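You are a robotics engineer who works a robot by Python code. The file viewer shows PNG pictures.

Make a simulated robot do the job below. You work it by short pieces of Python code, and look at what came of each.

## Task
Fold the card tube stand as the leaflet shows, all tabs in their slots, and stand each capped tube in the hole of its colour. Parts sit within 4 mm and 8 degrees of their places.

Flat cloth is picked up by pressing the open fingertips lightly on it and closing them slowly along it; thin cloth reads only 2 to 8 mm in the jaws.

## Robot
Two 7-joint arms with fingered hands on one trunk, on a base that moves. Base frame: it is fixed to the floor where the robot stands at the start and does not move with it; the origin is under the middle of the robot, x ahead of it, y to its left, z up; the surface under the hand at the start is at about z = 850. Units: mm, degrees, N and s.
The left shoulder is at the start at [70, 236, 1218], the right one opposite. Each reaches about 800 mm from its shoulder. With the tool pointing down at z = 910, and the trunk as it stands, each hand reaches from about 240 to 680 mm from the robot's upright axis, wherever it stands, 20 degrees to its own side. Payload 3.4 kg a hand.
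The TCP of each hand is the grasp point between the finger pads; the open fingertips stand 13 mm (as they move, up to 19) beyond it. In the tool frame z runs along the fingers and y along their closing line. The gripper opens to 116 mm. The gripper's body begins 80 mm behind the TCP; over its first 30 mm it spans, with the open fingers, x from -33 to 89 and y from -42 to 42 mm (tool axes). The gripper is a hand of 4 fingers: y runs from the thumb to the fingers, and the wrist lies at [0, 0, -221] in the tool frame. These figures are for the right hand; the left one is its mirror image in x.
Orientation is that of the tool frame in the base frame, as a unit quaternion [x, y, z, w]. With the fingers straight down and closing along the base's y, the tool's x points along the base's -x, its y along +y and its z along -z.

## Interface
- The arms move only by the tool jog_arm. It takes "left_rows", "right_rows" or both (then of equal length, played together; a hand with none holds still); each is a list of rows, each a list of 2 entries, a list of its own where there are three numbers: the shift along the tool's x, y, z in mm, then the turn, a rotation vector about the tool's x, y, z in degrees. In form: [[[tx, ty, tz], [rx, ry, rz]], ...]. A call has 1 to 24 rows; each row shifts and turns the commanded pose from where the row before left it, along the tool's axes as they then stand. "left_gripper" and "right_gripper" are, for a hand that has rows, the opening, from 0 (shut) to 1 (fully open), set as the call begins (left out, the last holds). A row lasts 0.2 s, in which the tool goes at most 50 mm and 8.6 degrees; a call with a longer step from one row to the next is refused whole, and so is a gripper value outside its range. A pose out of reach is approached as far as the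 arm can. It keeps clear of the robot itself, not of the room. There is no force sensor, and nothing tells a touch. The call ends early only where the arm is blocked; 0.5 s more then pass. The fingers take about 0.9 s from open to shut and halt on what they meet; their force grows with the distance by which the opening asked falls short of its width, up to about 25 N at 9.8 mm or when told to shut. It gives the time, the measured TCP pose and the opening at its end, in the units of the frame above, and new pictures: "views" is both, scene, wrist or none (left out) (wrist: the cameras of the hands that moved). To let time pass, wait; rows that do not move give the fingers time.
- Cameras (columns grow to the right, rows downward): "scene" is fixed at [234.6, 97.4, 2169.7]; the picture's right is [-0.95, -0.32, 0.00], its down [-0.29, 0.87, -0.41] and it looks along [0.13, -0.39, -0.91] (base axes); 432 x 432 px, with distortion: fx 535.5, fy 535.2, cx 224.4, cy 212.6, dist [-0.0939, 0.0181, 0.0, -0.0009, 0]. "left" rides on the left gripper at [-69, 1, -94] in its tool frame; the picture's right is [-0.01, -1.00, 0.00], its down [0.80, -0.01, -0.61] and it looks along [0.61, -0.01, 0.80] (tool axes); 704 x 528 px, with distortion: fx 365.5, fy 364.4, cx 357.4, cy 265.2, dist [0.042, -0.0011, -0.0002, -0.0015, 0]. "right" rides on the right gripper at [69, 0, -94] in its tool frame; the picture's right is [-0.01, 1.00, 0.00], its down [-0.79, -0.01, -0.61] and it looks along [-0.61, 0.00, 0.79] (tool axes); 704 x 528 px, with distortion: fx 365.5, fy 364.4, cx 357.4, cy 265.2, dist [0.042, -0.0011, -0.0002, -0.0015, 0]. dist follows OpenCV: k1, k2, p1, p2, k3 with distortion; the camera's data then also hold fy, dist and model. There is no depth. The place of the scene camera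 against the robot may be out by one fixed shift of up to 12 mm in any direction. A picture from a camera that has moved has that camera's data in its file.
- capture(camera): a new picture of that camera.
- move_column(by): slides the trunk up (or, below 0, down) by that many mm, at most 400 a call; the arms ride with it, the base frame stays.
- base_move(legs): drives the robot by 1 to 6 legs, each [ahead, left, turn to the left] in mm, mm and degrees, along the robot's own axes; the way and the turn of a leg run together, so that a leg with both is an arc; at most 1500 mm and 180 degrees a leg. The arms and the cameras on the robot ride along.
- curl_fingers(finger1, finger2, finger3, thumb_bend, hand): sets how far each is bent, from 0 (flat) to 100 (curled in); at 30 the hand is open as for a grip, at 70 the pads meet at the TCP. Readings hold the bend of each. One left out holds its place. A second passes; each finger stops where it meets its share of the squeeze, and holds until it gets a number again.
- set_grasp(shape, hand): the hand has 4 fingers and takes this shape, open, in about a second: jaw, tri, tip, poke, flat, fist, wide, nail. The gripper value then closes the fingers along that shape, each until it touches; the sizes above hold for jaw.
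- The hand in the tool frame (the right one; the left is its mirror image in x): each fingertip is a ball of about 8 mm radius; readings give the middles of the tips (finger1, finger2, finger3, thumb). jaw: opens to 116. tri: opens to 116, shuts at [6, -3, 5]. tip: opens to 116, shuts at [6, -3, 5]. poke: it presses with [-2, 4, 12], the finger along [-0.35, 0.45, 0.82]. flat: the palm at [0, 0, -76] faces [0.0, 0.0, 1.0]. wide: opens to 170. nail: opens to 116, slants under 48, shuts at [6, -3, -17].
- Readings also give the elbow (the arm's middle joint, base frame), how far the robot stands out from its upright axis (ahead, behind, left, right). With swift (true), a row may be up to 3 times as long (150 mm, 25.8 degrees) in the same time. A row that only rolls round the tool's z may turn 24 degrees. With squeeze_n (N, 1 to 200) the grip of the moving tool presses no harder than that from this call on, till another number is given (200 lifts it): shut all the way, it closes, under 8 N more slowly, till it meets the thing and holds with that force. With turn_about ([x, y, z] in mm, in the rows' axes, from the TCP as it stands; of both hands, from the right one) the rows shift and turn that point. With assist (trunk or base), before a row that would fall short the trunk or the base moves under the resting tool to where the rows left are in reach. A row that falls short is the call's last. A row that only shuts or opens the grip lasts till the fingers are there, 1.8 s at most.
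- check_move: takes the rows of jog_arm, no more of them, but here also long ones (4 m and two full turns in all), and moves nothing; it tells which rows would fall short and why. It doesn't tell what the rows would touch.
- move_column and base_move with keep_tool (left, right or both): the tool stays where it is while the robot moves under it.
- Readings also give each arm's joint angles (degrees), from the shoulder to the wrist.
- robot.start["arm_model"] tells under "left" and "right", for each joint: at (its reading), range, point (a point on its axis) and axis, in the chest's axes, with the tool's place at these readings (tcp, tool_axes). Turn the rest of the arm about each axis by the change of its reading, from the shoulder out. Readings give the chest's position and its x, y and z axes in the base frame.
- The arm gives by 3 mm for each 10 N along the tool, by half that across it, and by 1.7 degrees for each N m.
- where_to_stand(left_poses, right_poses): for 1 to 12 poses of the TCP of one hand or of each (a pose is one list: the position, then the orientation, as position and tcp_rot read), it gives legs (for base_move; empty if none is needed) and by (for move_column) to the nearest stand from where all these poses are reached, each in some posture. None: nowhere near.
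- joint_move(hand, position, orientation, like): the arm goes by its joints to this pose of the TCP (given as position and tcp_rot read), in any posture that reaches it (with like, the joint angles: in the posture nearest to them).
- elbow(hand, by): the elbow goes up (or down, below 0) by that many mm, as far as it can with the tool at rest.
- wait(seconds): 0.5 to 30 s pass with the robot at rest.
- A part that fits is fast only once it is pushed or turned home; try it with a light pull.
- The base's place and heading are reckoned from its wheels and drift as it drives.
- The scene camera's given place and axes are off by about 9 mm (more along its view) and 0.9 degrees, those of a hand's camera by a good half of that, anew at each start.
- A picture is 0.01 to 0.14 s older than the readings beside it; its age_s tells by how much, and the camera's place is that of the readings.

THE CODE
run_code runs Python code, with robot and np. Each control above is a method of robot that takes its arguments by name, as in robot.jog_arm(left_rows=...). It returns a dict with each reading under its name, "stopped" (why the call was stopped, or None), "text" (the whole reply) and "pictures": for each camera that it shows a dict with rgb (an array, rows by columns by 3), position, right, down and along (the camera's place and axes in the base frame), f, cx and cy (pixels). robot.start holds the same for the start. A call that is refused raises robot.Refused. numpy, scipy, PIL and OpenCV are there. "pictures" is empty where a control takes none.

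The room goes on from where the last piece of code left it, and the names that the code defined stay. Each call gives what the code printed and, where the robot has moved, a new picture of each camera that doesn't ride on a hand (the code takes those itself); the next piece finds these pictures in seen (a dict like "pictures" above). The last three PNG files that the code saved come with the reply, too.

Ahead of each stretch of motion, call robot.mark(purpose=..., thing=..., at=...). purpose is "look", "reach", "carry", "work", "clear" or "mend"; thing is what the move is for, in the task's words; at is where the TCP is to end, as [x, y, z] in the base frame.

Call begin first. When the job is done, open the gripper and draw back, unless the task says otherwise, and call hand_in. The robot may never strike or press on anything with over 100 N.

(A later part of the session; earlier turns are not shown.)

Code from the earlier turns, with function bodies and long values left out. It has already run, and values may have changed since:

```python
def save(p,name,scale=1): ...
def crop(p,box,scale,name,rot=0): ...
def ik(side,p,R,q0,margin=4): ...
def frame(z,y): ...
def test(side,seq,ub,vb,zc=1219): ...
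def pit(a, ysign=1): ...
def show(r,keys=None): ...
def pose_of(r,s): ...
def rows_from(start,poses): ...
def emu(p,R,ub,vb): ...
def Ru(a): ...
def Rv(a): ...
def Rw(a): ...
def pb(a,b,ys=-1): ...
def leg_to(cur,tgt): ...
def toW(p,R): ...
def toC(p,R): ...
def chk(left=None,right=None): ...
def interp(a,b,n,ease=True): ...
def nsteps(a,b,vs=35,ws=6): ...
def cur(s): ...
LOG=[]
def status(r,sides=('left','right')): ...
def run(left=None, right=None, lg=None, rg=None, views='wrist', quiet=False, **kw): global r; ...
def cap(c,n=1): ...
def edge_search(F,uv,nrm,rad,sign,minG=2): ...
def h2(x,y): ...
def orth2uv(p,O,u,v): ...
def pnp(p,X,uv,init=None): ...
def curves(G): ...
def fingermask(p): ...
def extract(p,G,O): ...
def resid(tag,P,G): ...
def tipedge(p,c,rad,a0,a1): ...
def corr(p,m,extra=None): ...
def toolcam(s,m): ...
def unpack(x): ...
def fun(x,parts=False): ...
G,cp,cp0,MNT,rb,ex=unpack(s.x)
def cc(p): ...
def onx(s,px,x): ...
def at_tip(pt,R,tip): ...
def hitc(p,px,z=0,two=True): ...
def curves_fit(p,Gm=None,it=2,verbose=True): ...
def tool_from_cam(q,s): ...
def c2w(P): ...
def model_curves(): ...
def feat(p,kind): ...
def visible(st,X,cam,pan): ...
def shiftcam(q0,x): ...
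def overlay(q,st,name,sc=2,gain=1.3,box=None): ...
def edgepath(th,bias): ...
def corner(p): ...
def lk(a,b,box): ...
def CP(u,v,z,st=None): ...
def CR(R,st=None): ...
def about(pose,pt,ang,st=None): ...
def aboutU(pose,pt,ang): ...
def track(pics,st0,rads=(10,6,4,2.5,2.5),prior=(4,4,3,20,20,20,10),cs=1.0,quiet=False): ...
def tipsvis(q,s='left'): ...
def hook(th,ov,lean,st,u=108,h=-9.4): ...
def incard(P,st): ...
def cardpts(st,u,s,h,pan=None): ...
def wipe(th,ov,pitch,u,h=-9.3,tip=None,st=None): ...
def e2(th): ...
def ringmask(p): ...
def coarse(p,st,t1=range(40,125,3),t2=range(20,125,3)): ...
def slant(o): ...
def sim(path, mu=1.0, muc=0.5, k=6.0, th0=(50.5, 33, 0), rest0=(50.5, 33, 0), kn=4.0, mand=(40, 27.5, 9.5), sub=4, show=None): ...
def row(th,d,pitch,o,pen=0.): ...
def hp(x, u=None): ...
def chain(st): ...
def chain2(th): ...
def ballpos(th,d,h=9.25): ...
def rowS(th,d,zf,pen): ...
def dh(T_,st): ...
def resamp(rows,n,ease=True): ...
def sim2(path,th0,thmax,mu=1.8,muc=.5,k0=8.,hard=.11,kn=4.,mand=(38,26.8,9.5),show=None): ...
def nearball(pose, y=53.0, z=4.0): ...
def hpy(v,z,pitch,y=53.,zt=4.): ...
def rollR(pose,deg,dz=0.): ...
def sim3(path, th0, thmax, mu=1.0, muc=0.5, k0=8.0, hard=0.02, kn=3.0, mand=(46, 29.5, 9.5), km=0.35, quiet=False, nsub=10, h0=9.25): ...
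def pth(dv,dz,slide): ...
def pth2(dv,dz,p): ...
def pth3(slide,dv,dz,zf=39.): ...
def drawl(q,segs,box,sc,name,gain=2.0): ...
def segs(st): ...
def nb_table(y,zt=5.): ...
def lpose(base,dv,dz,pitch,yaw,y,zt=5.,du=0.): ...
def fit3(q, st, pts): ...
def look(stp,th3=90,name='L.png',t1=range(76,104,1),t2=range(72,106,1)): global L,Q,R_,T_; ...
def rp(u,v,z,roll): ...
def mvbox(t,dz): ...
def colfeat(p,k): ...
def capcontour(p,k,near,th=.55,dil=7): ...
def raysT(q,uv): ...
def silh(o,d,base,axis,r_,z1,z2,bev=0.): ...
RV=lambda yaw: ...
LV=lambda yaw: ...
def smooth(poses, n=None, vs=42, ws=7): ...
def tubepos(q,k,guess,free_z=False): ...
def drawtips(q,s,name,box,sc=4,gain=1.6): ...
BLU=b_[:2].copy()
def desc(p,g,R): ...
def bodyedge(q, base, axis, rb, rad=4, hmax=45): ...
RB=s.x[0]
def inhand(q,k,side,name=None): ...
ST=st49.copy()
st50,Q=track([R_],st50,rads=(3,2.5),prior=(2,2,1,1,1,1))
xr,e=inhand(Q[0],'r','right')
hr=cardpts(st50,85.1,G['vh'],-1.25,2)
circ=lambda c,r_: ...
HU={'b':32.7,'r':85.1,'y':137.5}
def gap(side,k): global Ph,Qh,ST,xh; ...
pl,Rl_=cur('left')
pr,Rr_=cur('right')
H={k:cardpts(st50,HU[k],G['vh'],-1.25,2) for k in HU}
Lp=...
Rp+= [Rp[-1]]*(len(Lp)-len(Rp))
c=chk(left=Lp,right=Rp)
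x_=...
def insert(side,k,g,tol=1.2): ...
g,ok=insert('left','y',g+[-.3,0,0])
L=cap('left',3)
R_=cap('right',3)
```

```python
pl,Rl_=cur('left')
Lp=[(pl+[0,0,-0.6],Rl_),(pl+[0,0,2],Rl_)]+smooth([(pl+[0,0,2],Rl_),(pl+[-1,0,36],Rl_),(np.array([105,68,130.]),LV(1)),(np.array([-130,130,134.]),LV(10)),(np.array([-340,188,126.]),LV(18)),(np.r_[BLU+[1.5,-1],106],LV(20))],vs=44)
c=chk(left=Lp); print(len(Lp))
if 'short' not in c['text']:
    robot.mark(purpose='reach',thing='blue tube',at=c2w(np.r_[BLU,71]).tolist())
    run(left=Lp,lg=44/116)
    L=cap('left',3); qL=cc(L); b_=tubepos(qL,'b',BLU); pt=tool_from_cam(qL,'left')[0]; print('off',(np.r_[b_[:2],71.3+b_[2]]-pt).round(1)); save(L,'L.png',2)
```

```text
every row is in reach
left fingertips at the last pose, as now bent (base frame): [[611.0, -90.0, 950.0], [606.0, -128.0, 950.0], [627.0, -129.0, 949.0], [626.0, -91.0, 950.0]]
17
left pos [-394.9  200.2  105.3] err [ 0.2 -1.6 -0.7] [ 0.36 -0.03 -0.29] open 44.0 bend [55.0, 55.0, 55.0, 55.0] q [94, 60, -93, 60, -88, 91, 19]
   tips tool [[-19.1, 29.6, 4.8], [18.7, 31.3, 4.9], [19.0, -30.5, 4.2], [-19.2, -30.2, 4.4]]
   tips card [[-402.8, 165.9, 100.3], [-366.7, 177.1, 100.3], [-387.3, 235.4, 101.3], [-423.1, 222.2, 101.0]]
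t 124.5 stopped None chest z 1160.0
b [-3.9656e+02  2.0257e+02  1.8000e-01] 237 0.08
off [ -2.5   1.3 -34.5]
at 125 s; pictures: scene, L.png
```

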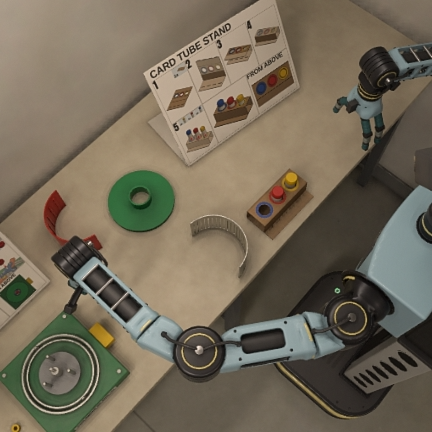

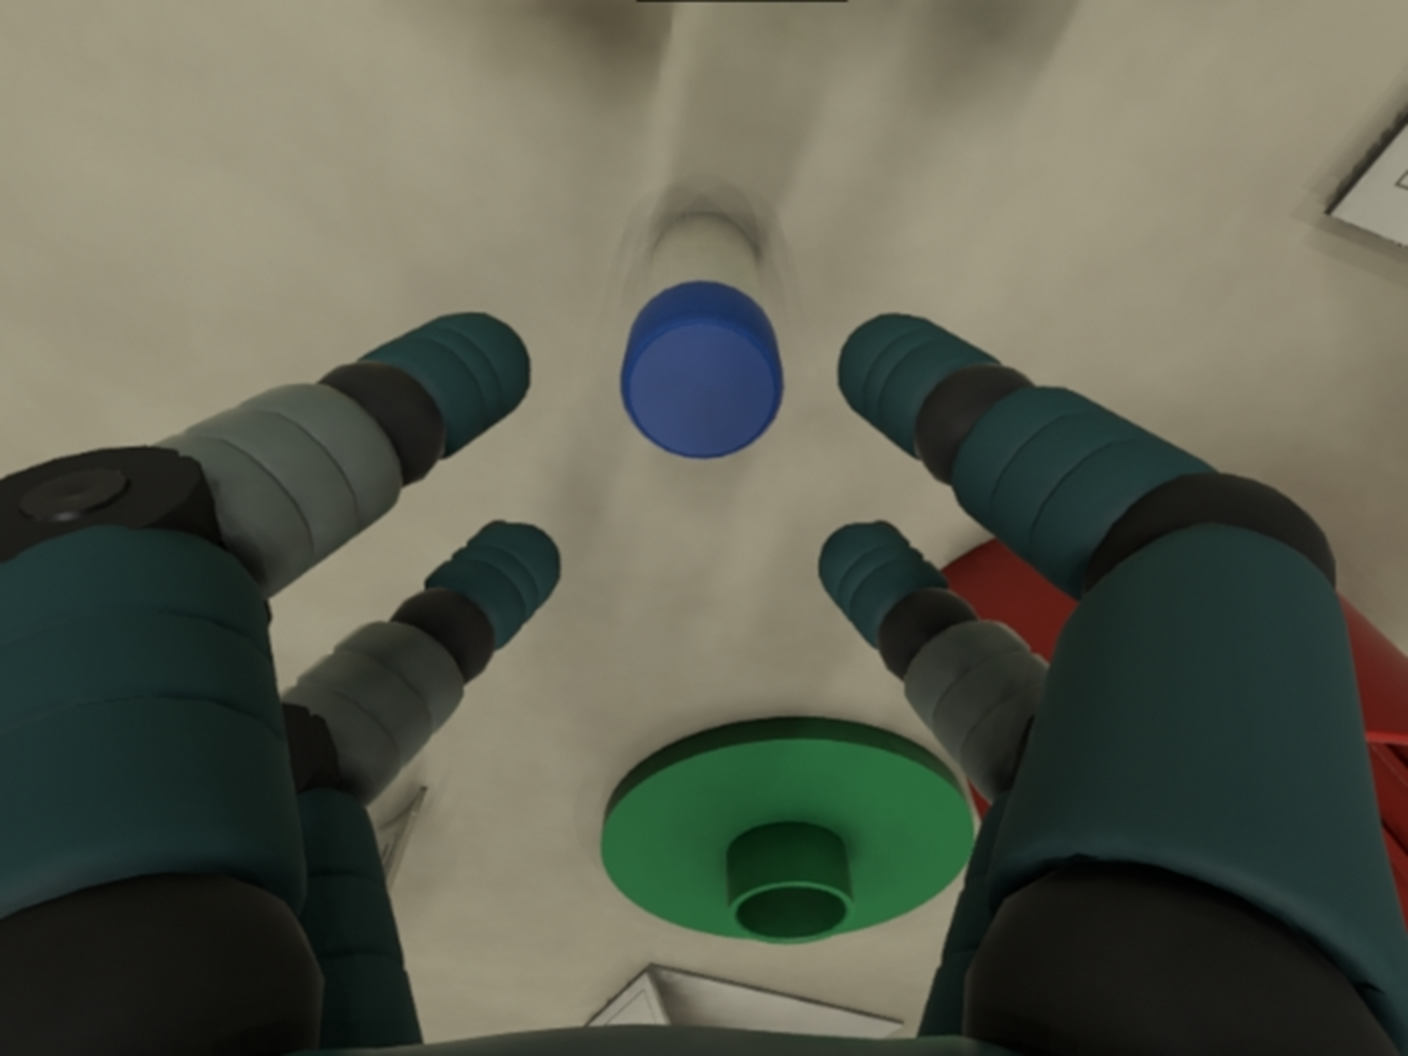

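```python
pl,Rl_=cur('left'); gL=pl+np.r_[b_[:2],71.5+b_[2]]-pt
run(left=desc(pl,gL,Rl_))
L=cap('left',2); qL=cc(L); b2=tubepos(qL,'b',BLU); dL=np.r_[b2[:2],71.3+b2[2]]-tool_from_cam(qL,'left')[0]; print('off',dL.round(1))
if np.abs(dL).max()<4.5:
    pl,Rl_=cur('left')
    run(left=[(pl+dL*[.8,.8,.5],Rl_)]*4,lg=0,squeeze_n=7)
L=cap('left',2); save(L,'L.png',2)
```

```text
left pos [-397.1  202.9   71.6] err [ 0.5 -0.2 -0.1] [ 0.26  0.01 -0.29] open 44.0 bend [55.0, 55.0, 55.0, 55.0] q [90, 60, -94, 59, -88, 87, 18]
   tips tool [[-19.1, 29.6, 4.8], [18.7, 31.3, 4.9], [19.0, -30.5, 4.2], [-19.2, -30.2, 4.4]]
   tips card [[-405.1, 168.7, 66.6], [-369.0, 179.8, 66.6], [-389.5, 238.1, 67.6], [-425.4, 224.9, 67.3]]
t 125.8 stopped None chest z 1160.0
b [-3.9699e+02  2.0258e+02 -3.0000e-01] 289 0.08
off [ 0.7 -1.3  0.7]
left pos [-398.   202.4   70.5] err [-1.   0.3 -1.6] [ 0.36 -0.03 -0.29] open 5.6 bend [66.0, 65.0, 67.0, 70.0] q [90, 60, -94, 59, -88, 87, 19]
   tips tool [[-18.4, 13.8, 4.6], [19.7, 15.1, 4.9], [19.2, -12.4, 4.7], [-18.6, -10.2, 5.1]]
   tips card [[-410.6, 183.2, 65.8], [-374.3, 194.8, 65.6], [-384.1, 220.5, 65.9], [-418.9, 205.7, 65.4]]
t 127.1 stopped None chest z 1160.0
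at 127 s; pictures: scene, L.png
```

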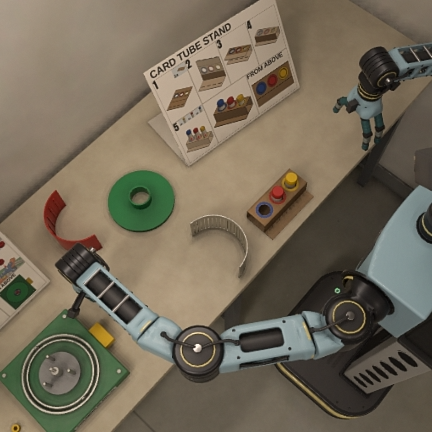

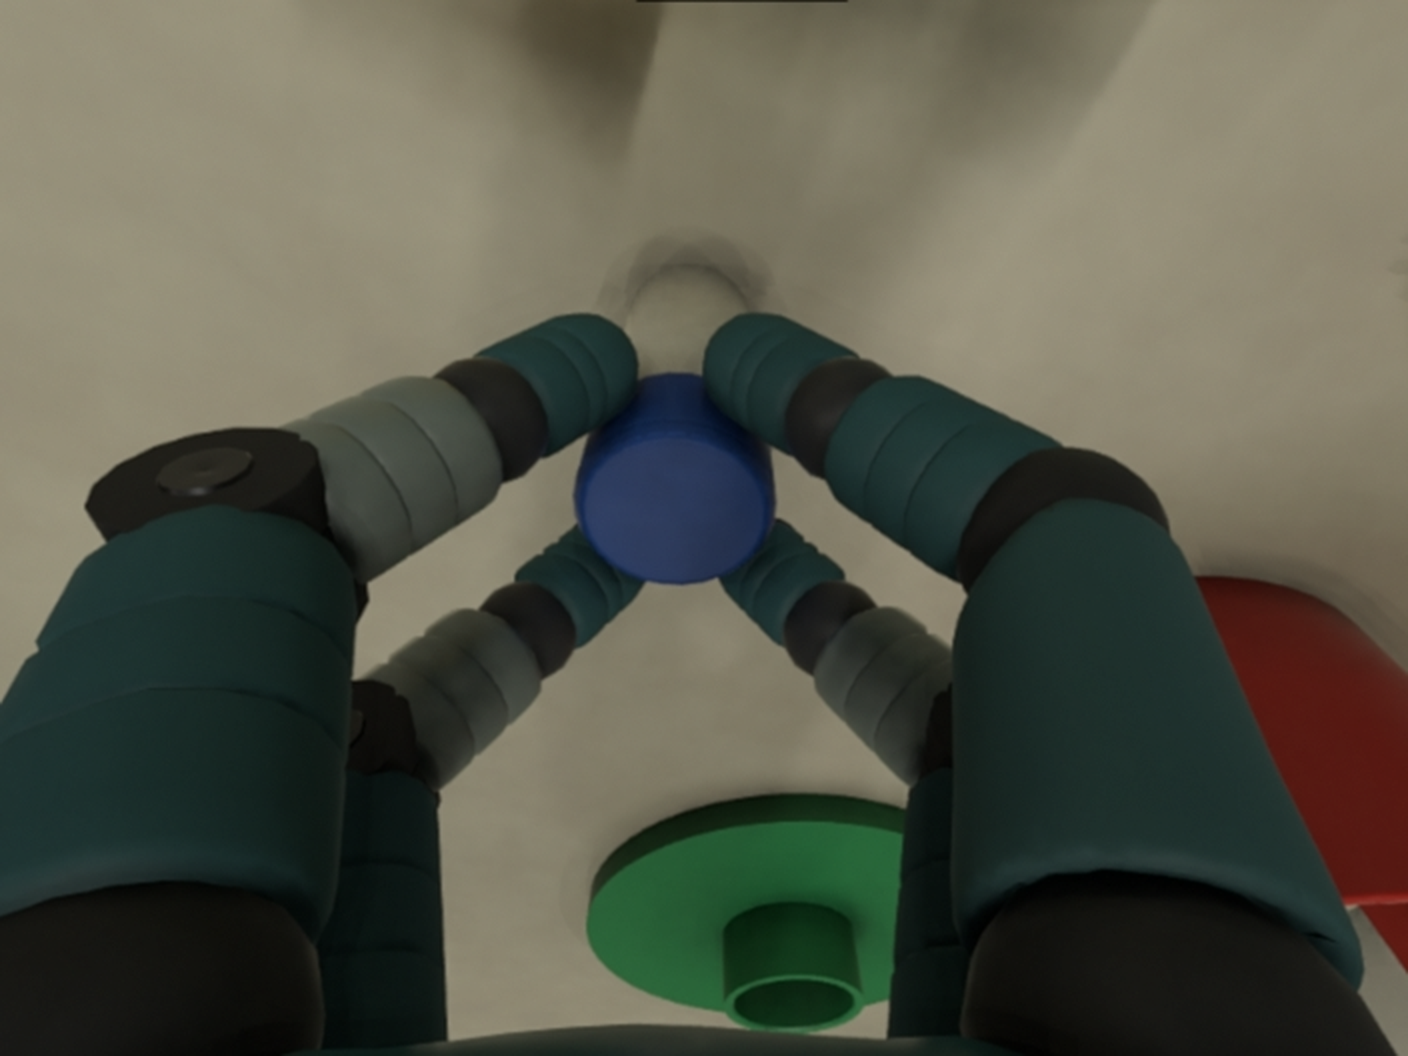

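```python
pl,Rl_=cur('left')
Lp=smooth([(pl,Rl_),(pl+[2,-1,40],Rl_),(np.array([-345,186,160.]),LV(18)),(np.array([-230,150,188.]),LV(12)),(np.array([-40,85,186.]),LV(3)),(np.array([25,65,162.]),LV(0.5)),(np.r_[H['b'][:2]+[1.2,1.5],124],LV(0))],vs=42)
for a_ in Lp: print(a_[0].round(0),end=' ')
c=chk(left=Lp)
if 'short' not in c['text']:
    robot.mark(purpose='carry',thing='blue tube to the blue hole',at=c2w(np.r_[H['b'][:2],73]).tolist())
    run(left=Lp)
    g,x_,st=gap('left','b'); R_=cap('right',3); crop(R_,(300,250,520,500),4,'R.png')
    hb=cardpts(st,HU['b'],G['vh'],-1.25,2)
    drawl(Qh[0],[(circ(x_[:3],RB),(0,255,0)),(circ(hb,G['Rr']),(0,255,255)),(circ(hb,15.5),(255,255,0))],(200,20,500,300),4,'a.png',1.6);
```

```text
[-396.  202.   97.] [-386.  198.  130.] [-353.  188.  156.] [-320.  178.  170.] [-284.  167.  181.] [-246.  155.  187.] [-209.  143.  188.] [-172.  130.  188.] [-135.  117.  188.] [-97. 104. 187.] [-61.  92. 186.] [-24.  80. 184.] [ 15.  67. 170.] [ 33.  64. 144.] [ 37.  63. 124.] every row is in reach
left fingertips at the last pose, as now bent (base frame): [[314.0, -428.0, 968.0], [298.0, -462.0, 968.0], [322.0, -473.0, 968.0], [336.0, -437.0, 968.0]]
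left pos [ 35.3  60.9 123.8] err [-1.5 -2.5 -0.2] [0.16 0.03 0.04] open 3.9 bend [69.0, 68.0, 70.0, 72.0] q [100, 31, -94, 112, -82, 88, 80]
   tips tool [[-19.0, 9.3, 3.3], [18.5, 12.3, 4.4], [18.6, -9.5, 4.3], [-19.1, -4.8, 3.0]]
   tips card [[16.3, 51.6, 120.5], [53.8, 48.6, 119.4], [53.9, 70.4, 119.5], [16.2, 65.7, 120.8]]
t 131.5 stopped None chest z 1159.1
state [ 2.1  1.3 -0.7 89.7 90.5 87.7] sd [0.9 1.  0.2 0.2 0.3 0.4] n 104 inl 91 cams [[0.0, -0.1, -1.2, 0.0, 0.0, -0.0]]
b foot [34.07 63.92 55.32] tilt deg [ 1.2 -1.1] n 108 37 inl 130 in tool [-0.4  0.1 69.6]
hole [34.87 63.65 44.48] foot to hole [  0.8   -0.27 -10.84]
at 131 s; pictures: scene, R.png, a.png
```

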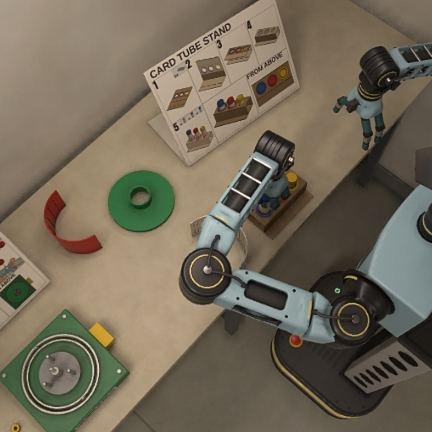

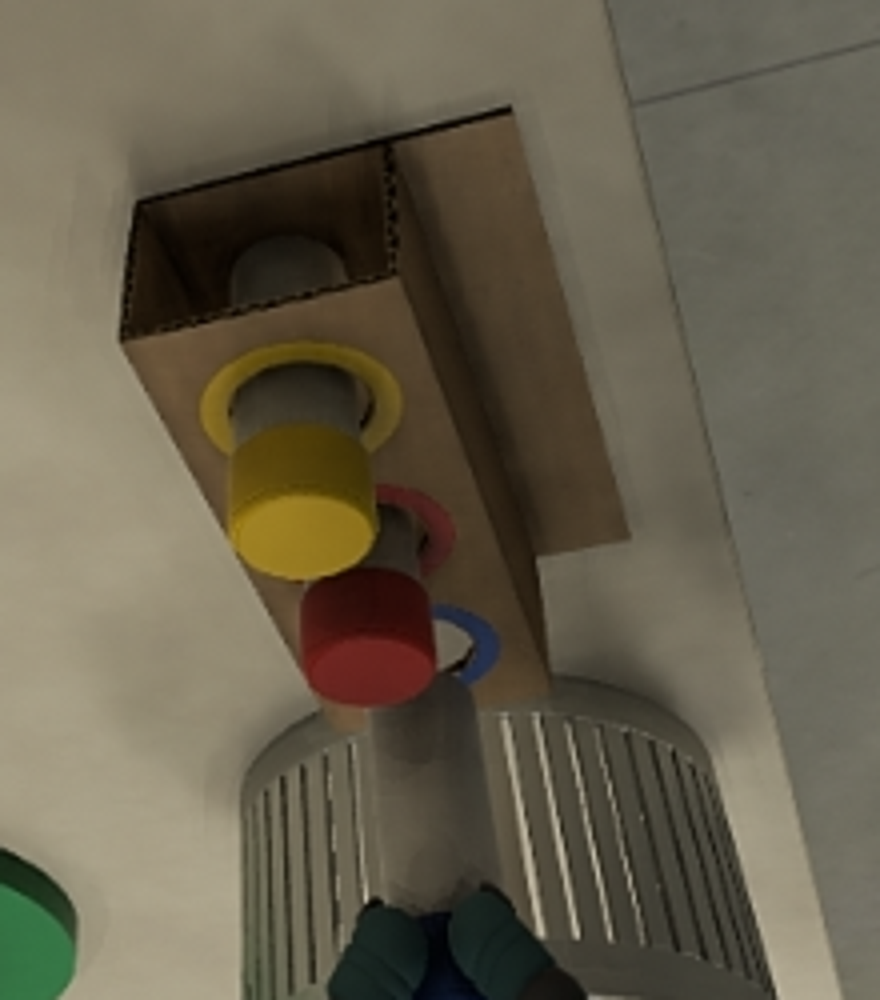

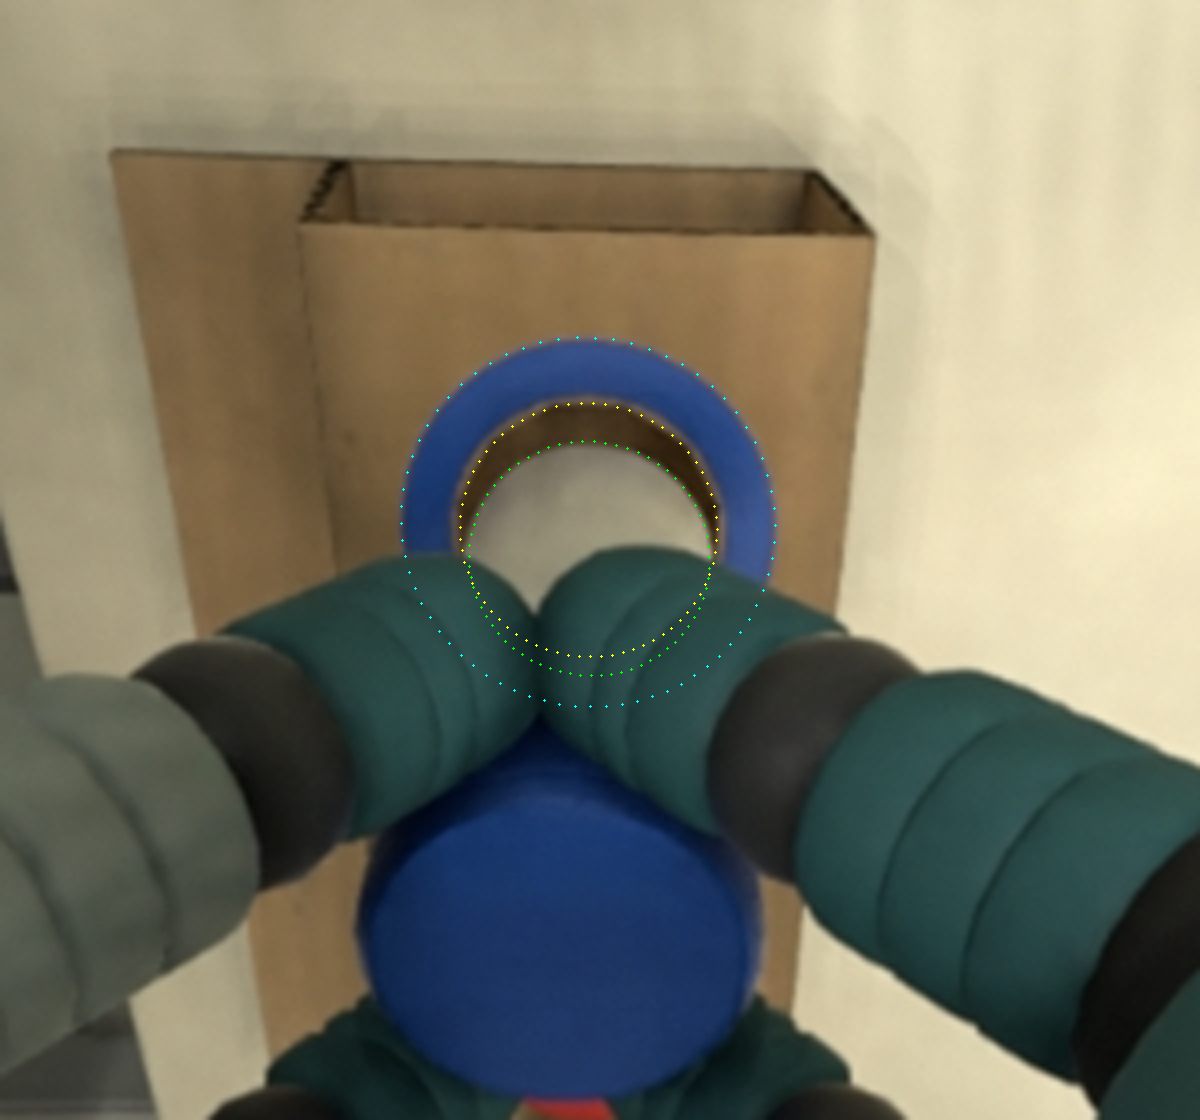

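```python
g,ok=insert('left','b',g); print(ok)
L=cap('left',3);R_=cap('right',3); save(L,'L.png',2); crop(R_,(300,250,520,500),4,'a.png')
```

```text
left pos [ 36.3  61.6 116.9] err [-1.2 -1.6  1.1] [0.22 0.13 0.04] open 3.9 bend [69.0, 68.0, 70.0, 72.0] q [99, 31, -94, 112, -83, 88, 80]
   tips tool [[-19.0, 9.3, 3.3], [18.5, 12.3, 4.4], [18.6, -9.5, 4.3], [-19.1, -4.8, 3.0]]
   tips card [[17.3, 52.3, 113.6], [54.8, 49.3, 112.4], [54.9, 71.1, 112.6], [17.2, 66.4, 114.0]]
t 132.2 stopped None chest z 1159.1
state [ 4.4 -0.2 -0.6 89.9 90.4 87.9] sd [0.9 1.  0.2 0.2 0.3 0.4] n 107 inl 94 cams [[-0.1, -0.0, -0.4, 0.1, 0.0, -0.0]]
b foot [36.34 62.86 46.89] tilt deg [ 1. -1.] n 110 37 inl 132 in tool [-0.3  0.2 69.6]
hole [37.09 61.83 44.45] foot to hole [ 0.76 -1.03 -2.44]
False
at 132 s; pictures: scene, L.png, a.png
```

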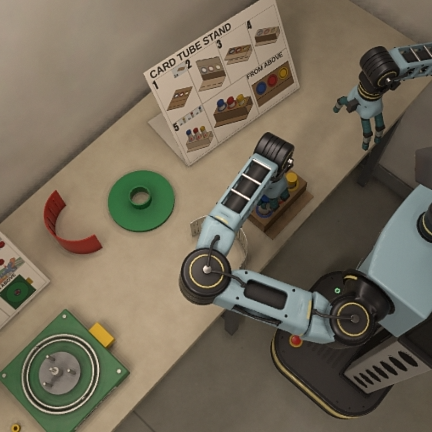

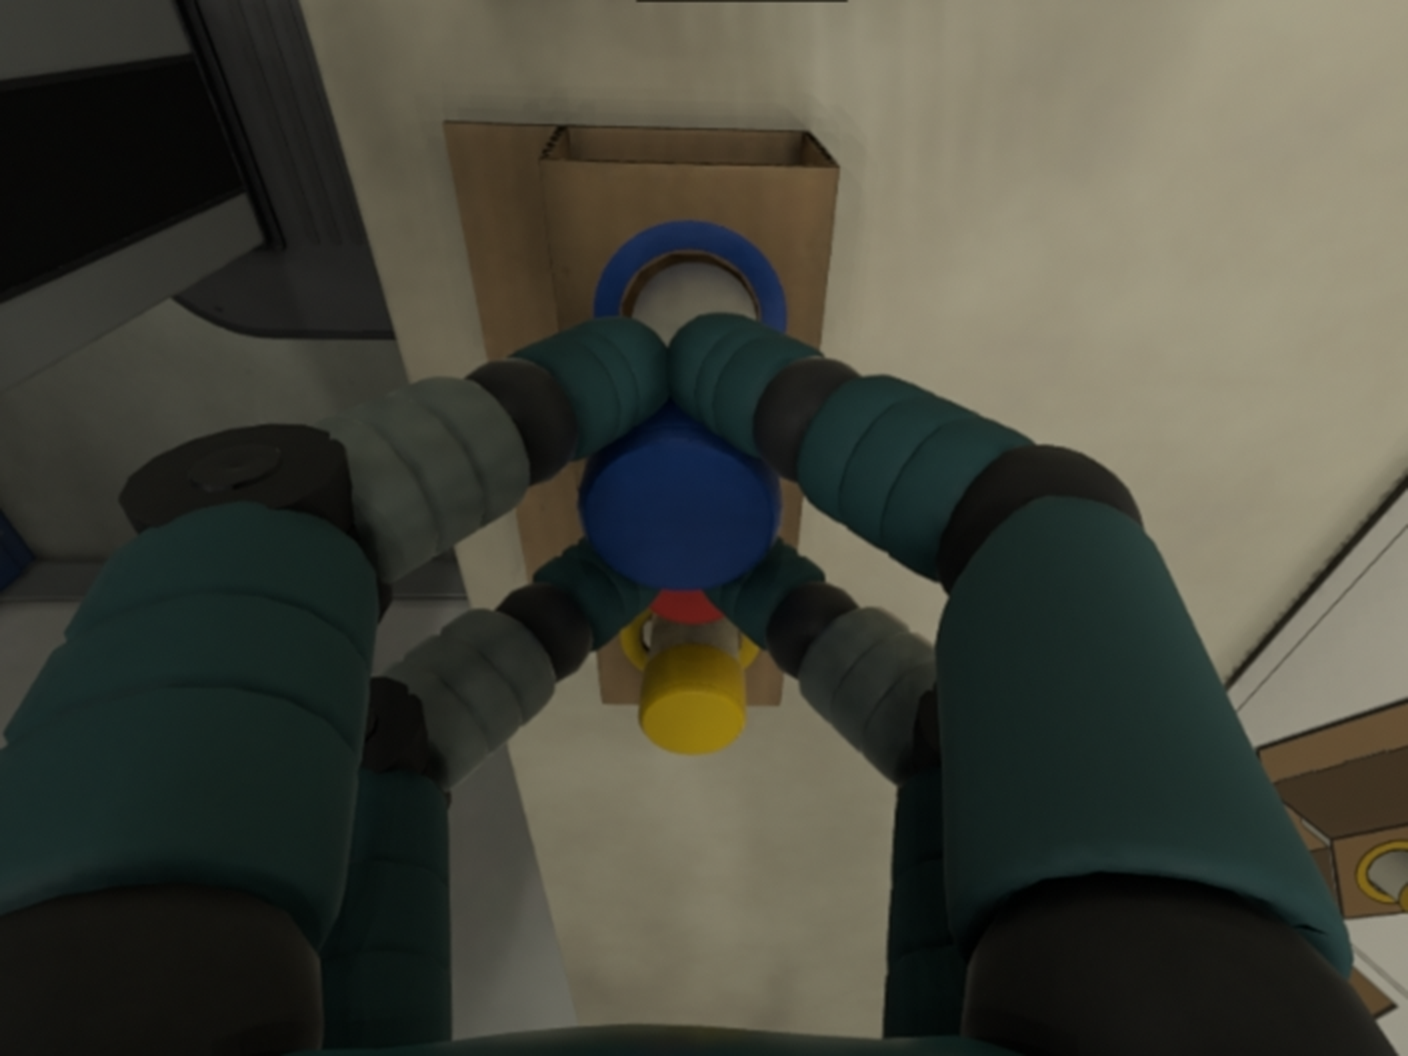

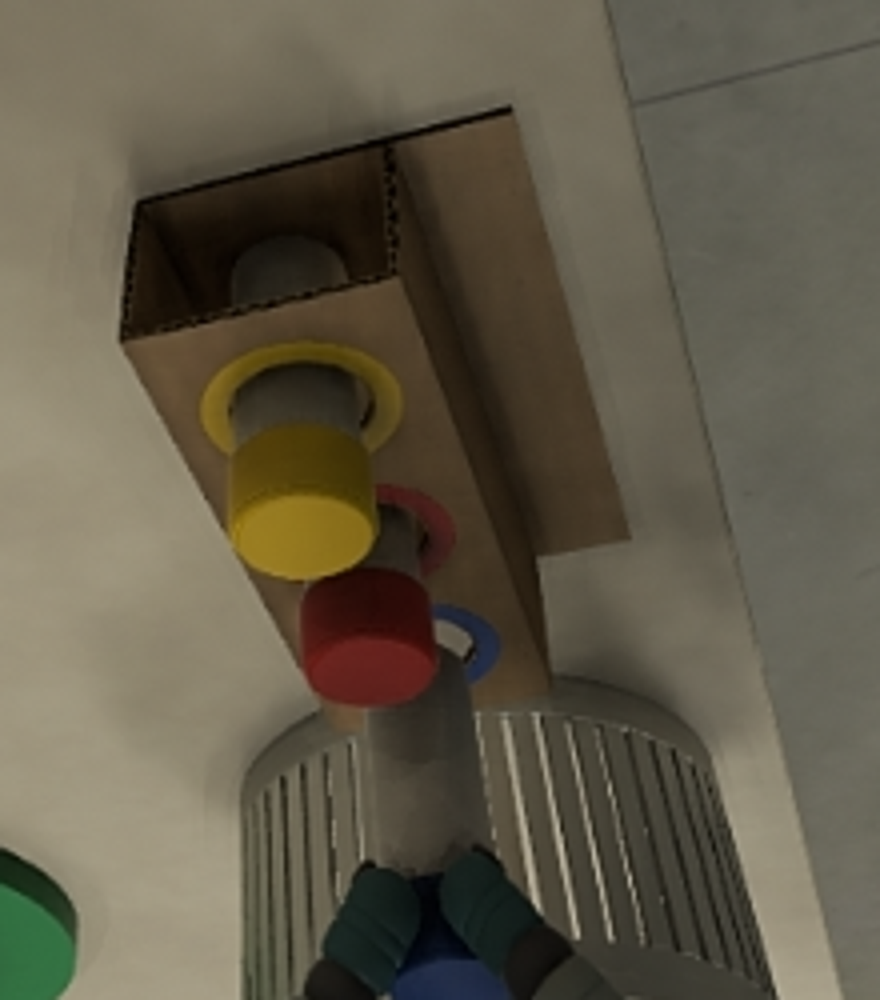

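```python
p,R=cur('left'); x_=xh; dz=x_[2]-2.5
run(left=[(p+[g[0]*a-x_[3]*z*.8,g[1]*a-x_[4]*z*.8,-z],R) for a,z in ((.9,1),(1,7),(1,22),(1,dz-6),(1,dz-.3))])
L=cap('left',3);R_=cap('right',3); save(L,'L.png',2); crop(R_,(300,250,520,500),4,'a.png')
st,Qh=track([L],ST,prior=(2,2,1,.5,.5,.5)); qL=Qh[0]; p_,R0_=tool_from_cam(qL,'left'); tubepos(qL,'b',p_[:2],True)
```

```text
left pos [36.9 62.1 72.6] err [-0.8 -0.6  0.9] [0.13 0.19 0.04] open 4.0 bend [69.0, 68.0, 70.0, 72.0] q [95, 31, -98, 112, -88, 84, 81]
   tips tool [[-19.0, 9.3, 3.3], [18.5, 12.3, 4.4], [18.6, -9.5, 4.3], [-19.1, -4.8, 3.0]]
   tips card [[17.9, 52.8, 69.3], [55.3, 49.8, 68.1], [55.4, 71.6, 68.3], [17.7, 66.9, 69.7]]
t 133.6 stopped None chest z 1159.2
state [ 3.6  0.7 -0.6 90.1 90.4 88.6] sd [0.9 1.  0.2 0.2 0.2 0.4] n 110 inl 80 cams [[-0.1, -0.2, -1.1, 0.1, -0.1, -0.0]]
b [15.34 63.75 27.01] 188 2.6
at 134 s; pictures: scene, L.png, a.png
```

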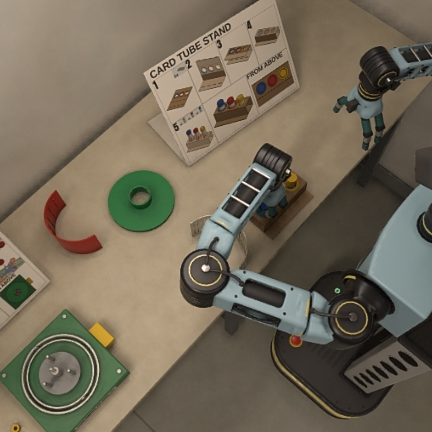

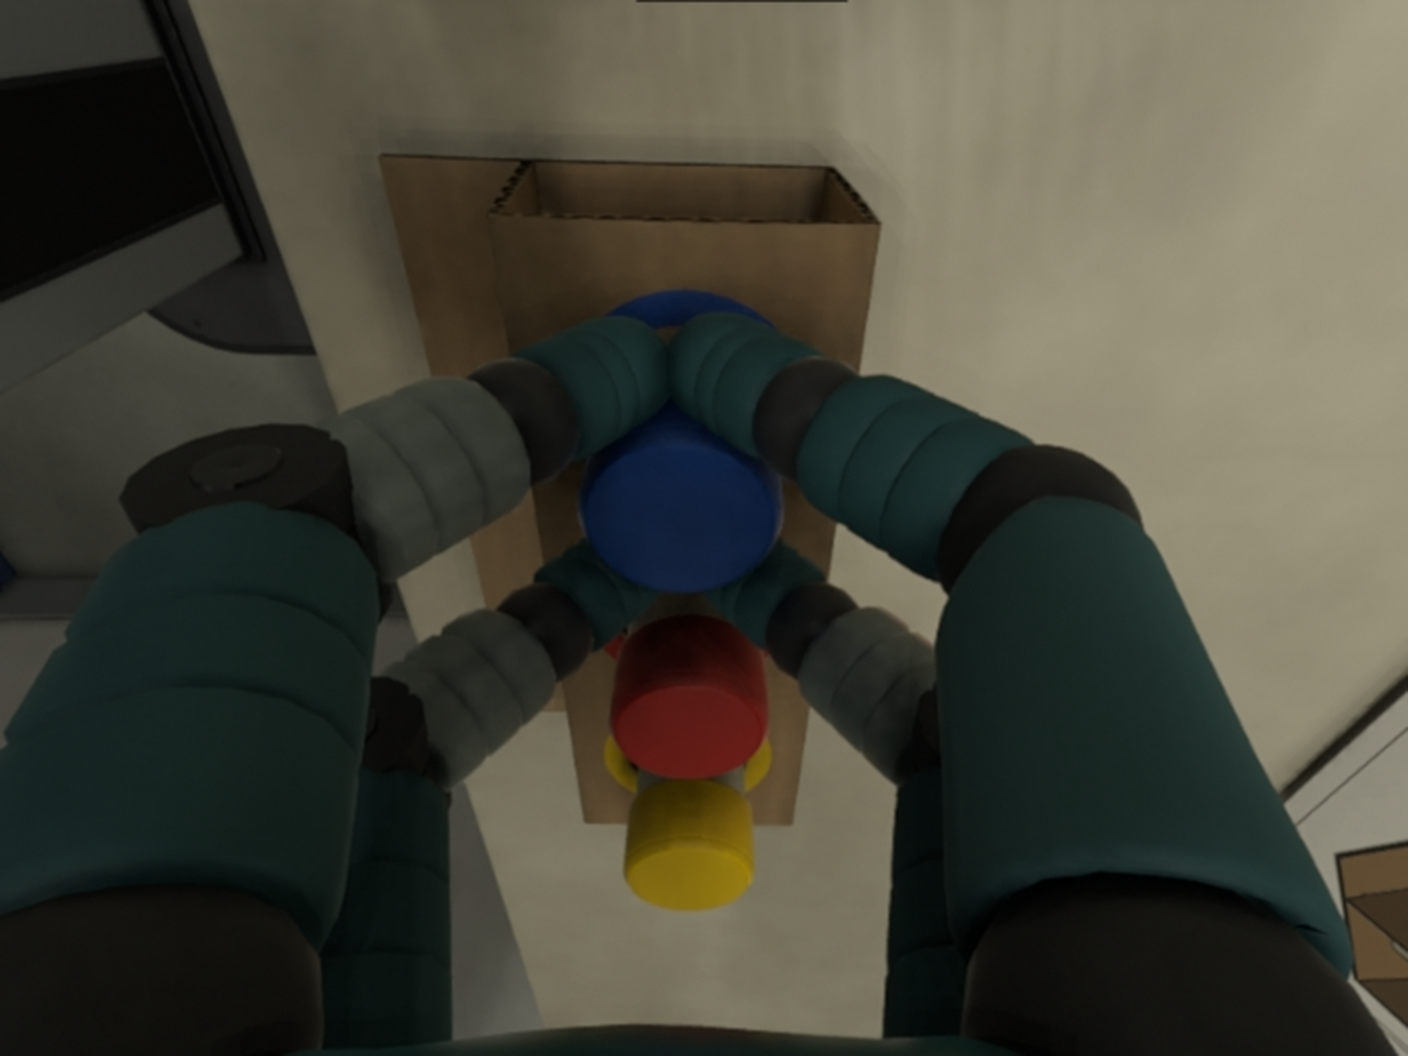

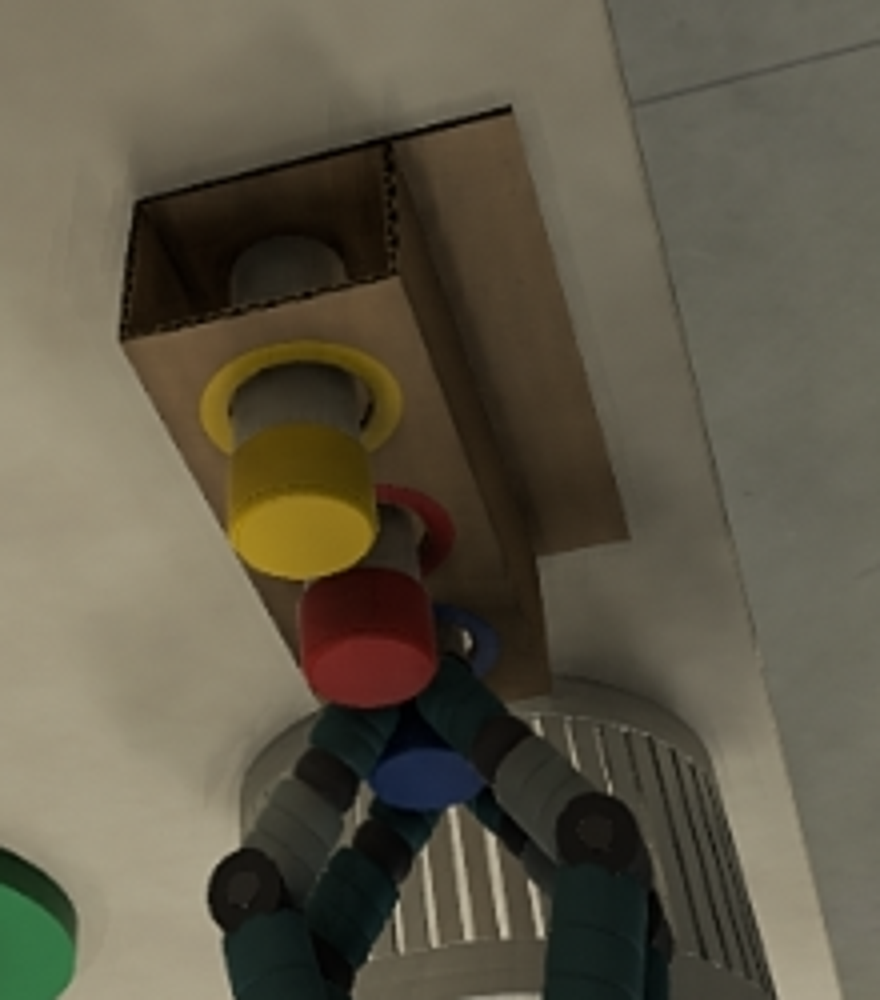

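```python
pl,Rl_=cur('left')
Lp=[(pl,Rl_),(pl+[0,0,2],Rl_)]+smooth([(pl+[0,0,2],Rl_),(pl+[-1,-1,42],Rl_),(np.array([20,30,165.]),LV(8)),(np.array([-10,-45,190.]),LV(28))],vs=40)
c=chk(left=Lp)
if 'short' not in c['text']:
    robot.mark(purpose='clear',thing='blue tube',at=c2w(Lp[-1][0]).tolist())
    run(left=Lp,lg=1.0,squeeze_n=200)
L=cap('left',4);R_=cap('right',4);S=cap('scene',6)
stF,Q=track([L,R_],ST,prior=(3,3,1,3,3,3)); stF,Q=track([L,R_],stF,rads=(3,2.5),prior=(3,3,1,3,3,3))
save(L,'L.png',2); crop(R_,(300,250,520,500),4,'a.png'); save(S,'S.png',2)
print([len(LOG)])
```

```text
every row is in reach
left fingertips at the last pose, as now bent (base frame): [[226.0, -347.0, 1035.0], [227.0, -385.0, 1035.0], [248.0, -383.0, 1035.0], [241.0, -346.0, 1036.0]]
left pos [ -9.3 -45.2 186.5] err [ 0.7 -0.2 -3.5] [ 0.14 -0.29 -0.02] open 115.7 bend [30.0, 30.0, 30.0, 30.0] q [111, 45, -86, 136, -66, 92, 119]
   tips tool [[-18.8, 65.8, 4.5], [19.5, 65.4, 5.1], [19.0, -66.2, 4.7], [-19.8, -66.5, 5.4]]
   tips card [[5.0, -112.2, 181.9], [38.6, -93.8, 181.5], [-23.5, 22.1, 181.9], [-57.9, 4.2, 181.0]]
t 136.6 stopped None chest z 1157.2
state [ 3.3 -0.3 -0.6 89.7 90.8 88.9] sd [0.7 0.8 0.1 0.1 0.2 2.2] n 361 inl 330 cams [[-0.9, -0.6, 0.5, -0.0, -0.0, -0.1], [0.9, 0.6, -1.2, -0.1, 0.0, -0.0]]
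state [ 3.3 -0.3 -0.6 89.7 90.8 91.3] sd [0.7 0.8 0.1 0.1 0.2 0.4] n 374 inl 335 cams [[-0.9, -0.6, 0.5, -0.0, 0.0, -0.1], [0.9, 0.6, -1.3, -0.1, 0.0, -0.0]]
[130]
at 137 s; pictures: scene, L.png, a.png, S.png
```

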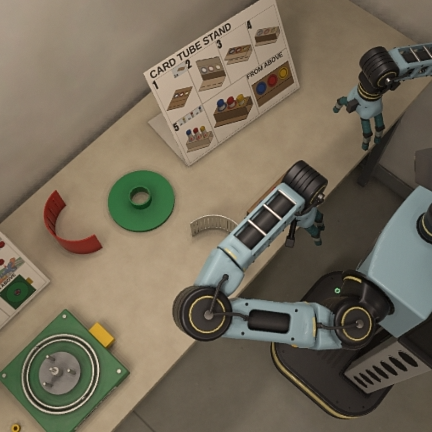

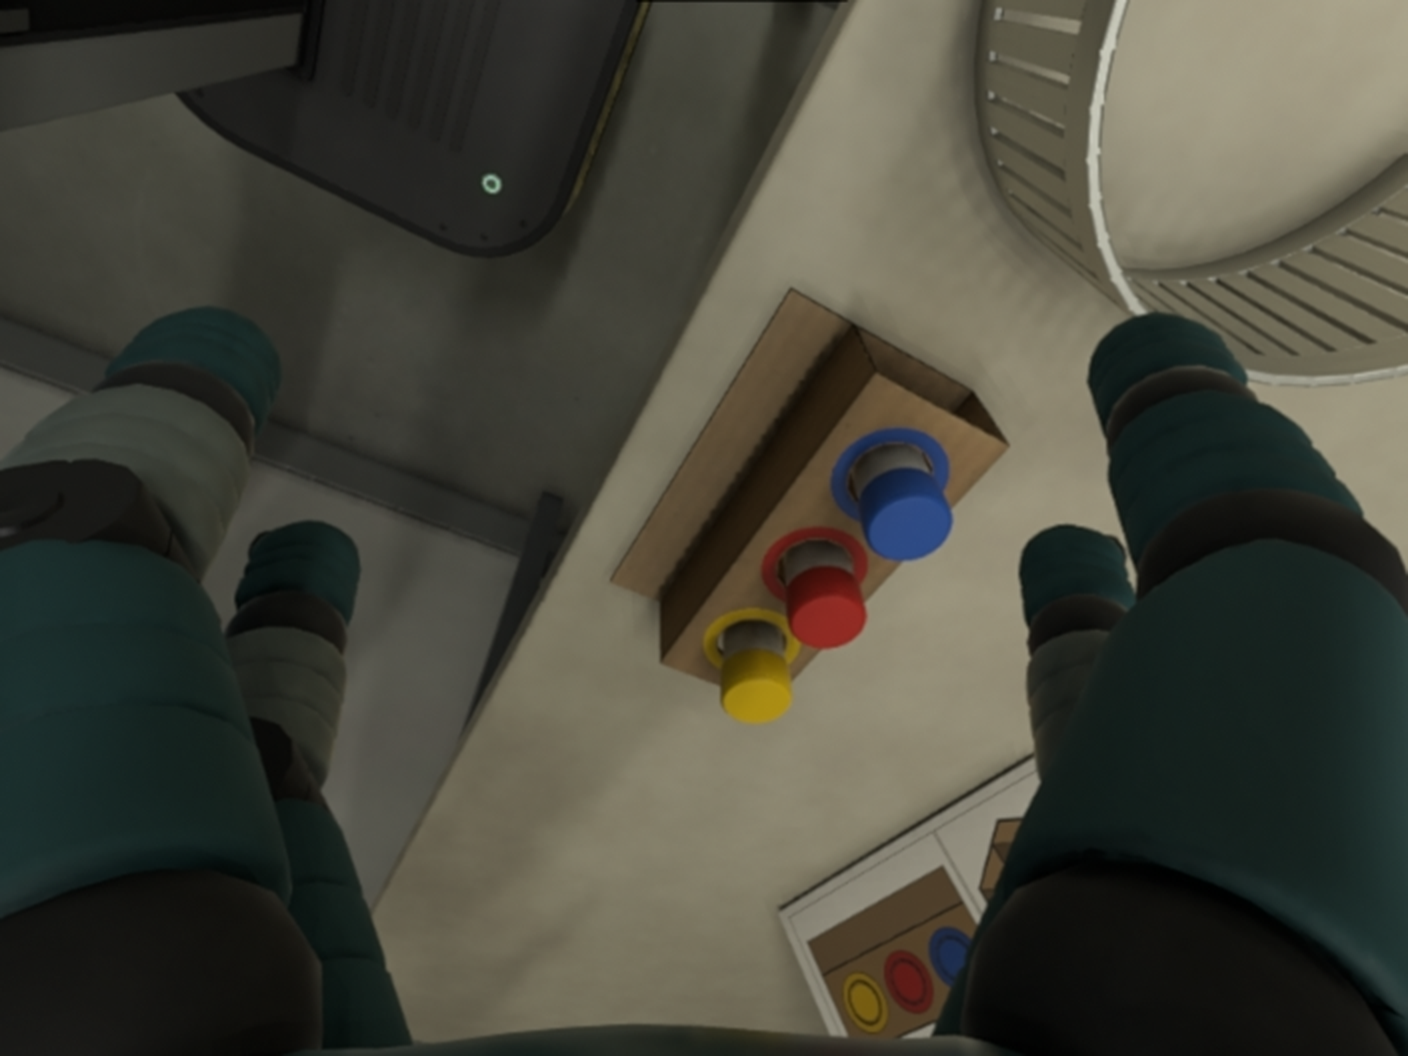

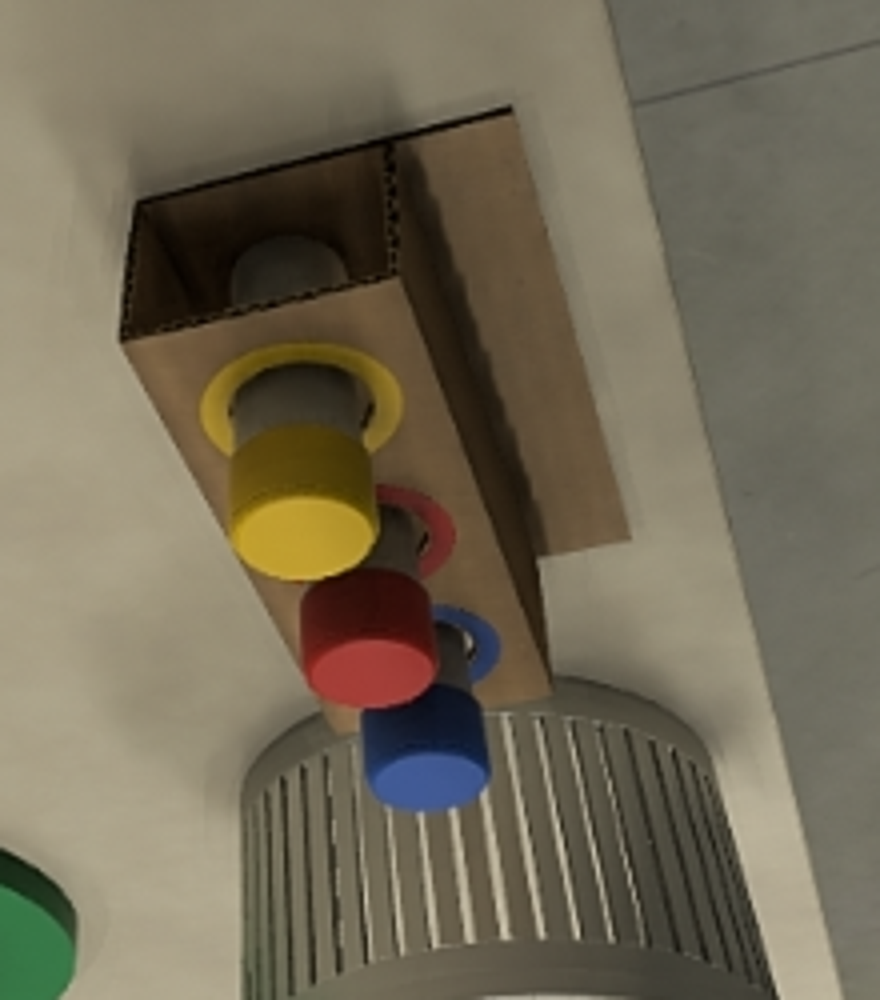

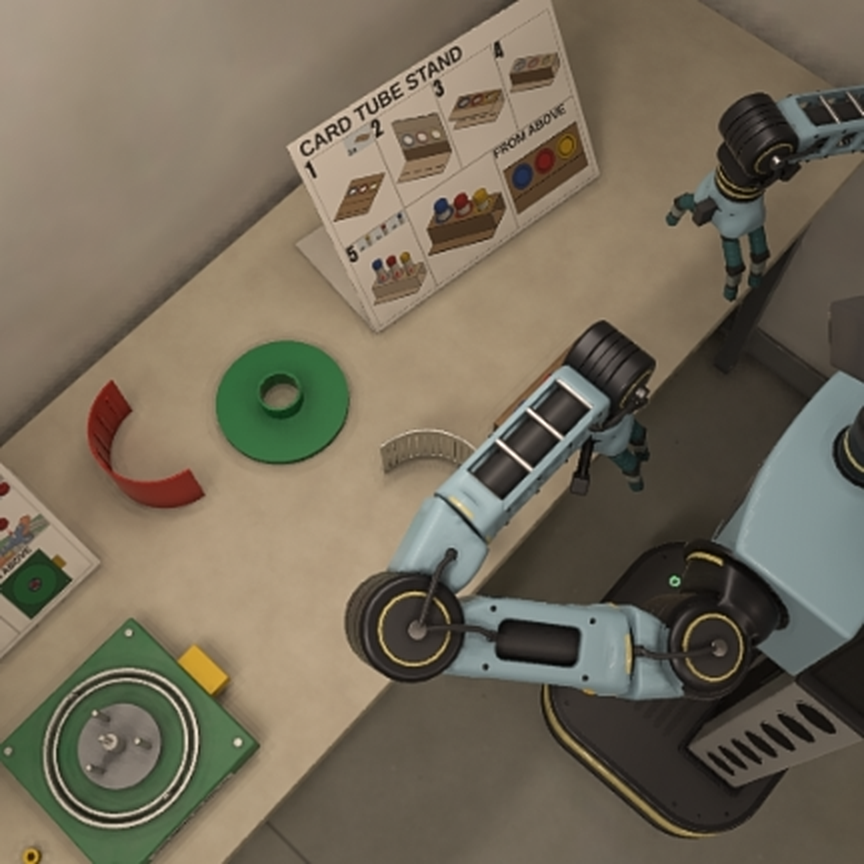

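Request:
hand_in()

```text
Handed in.
```

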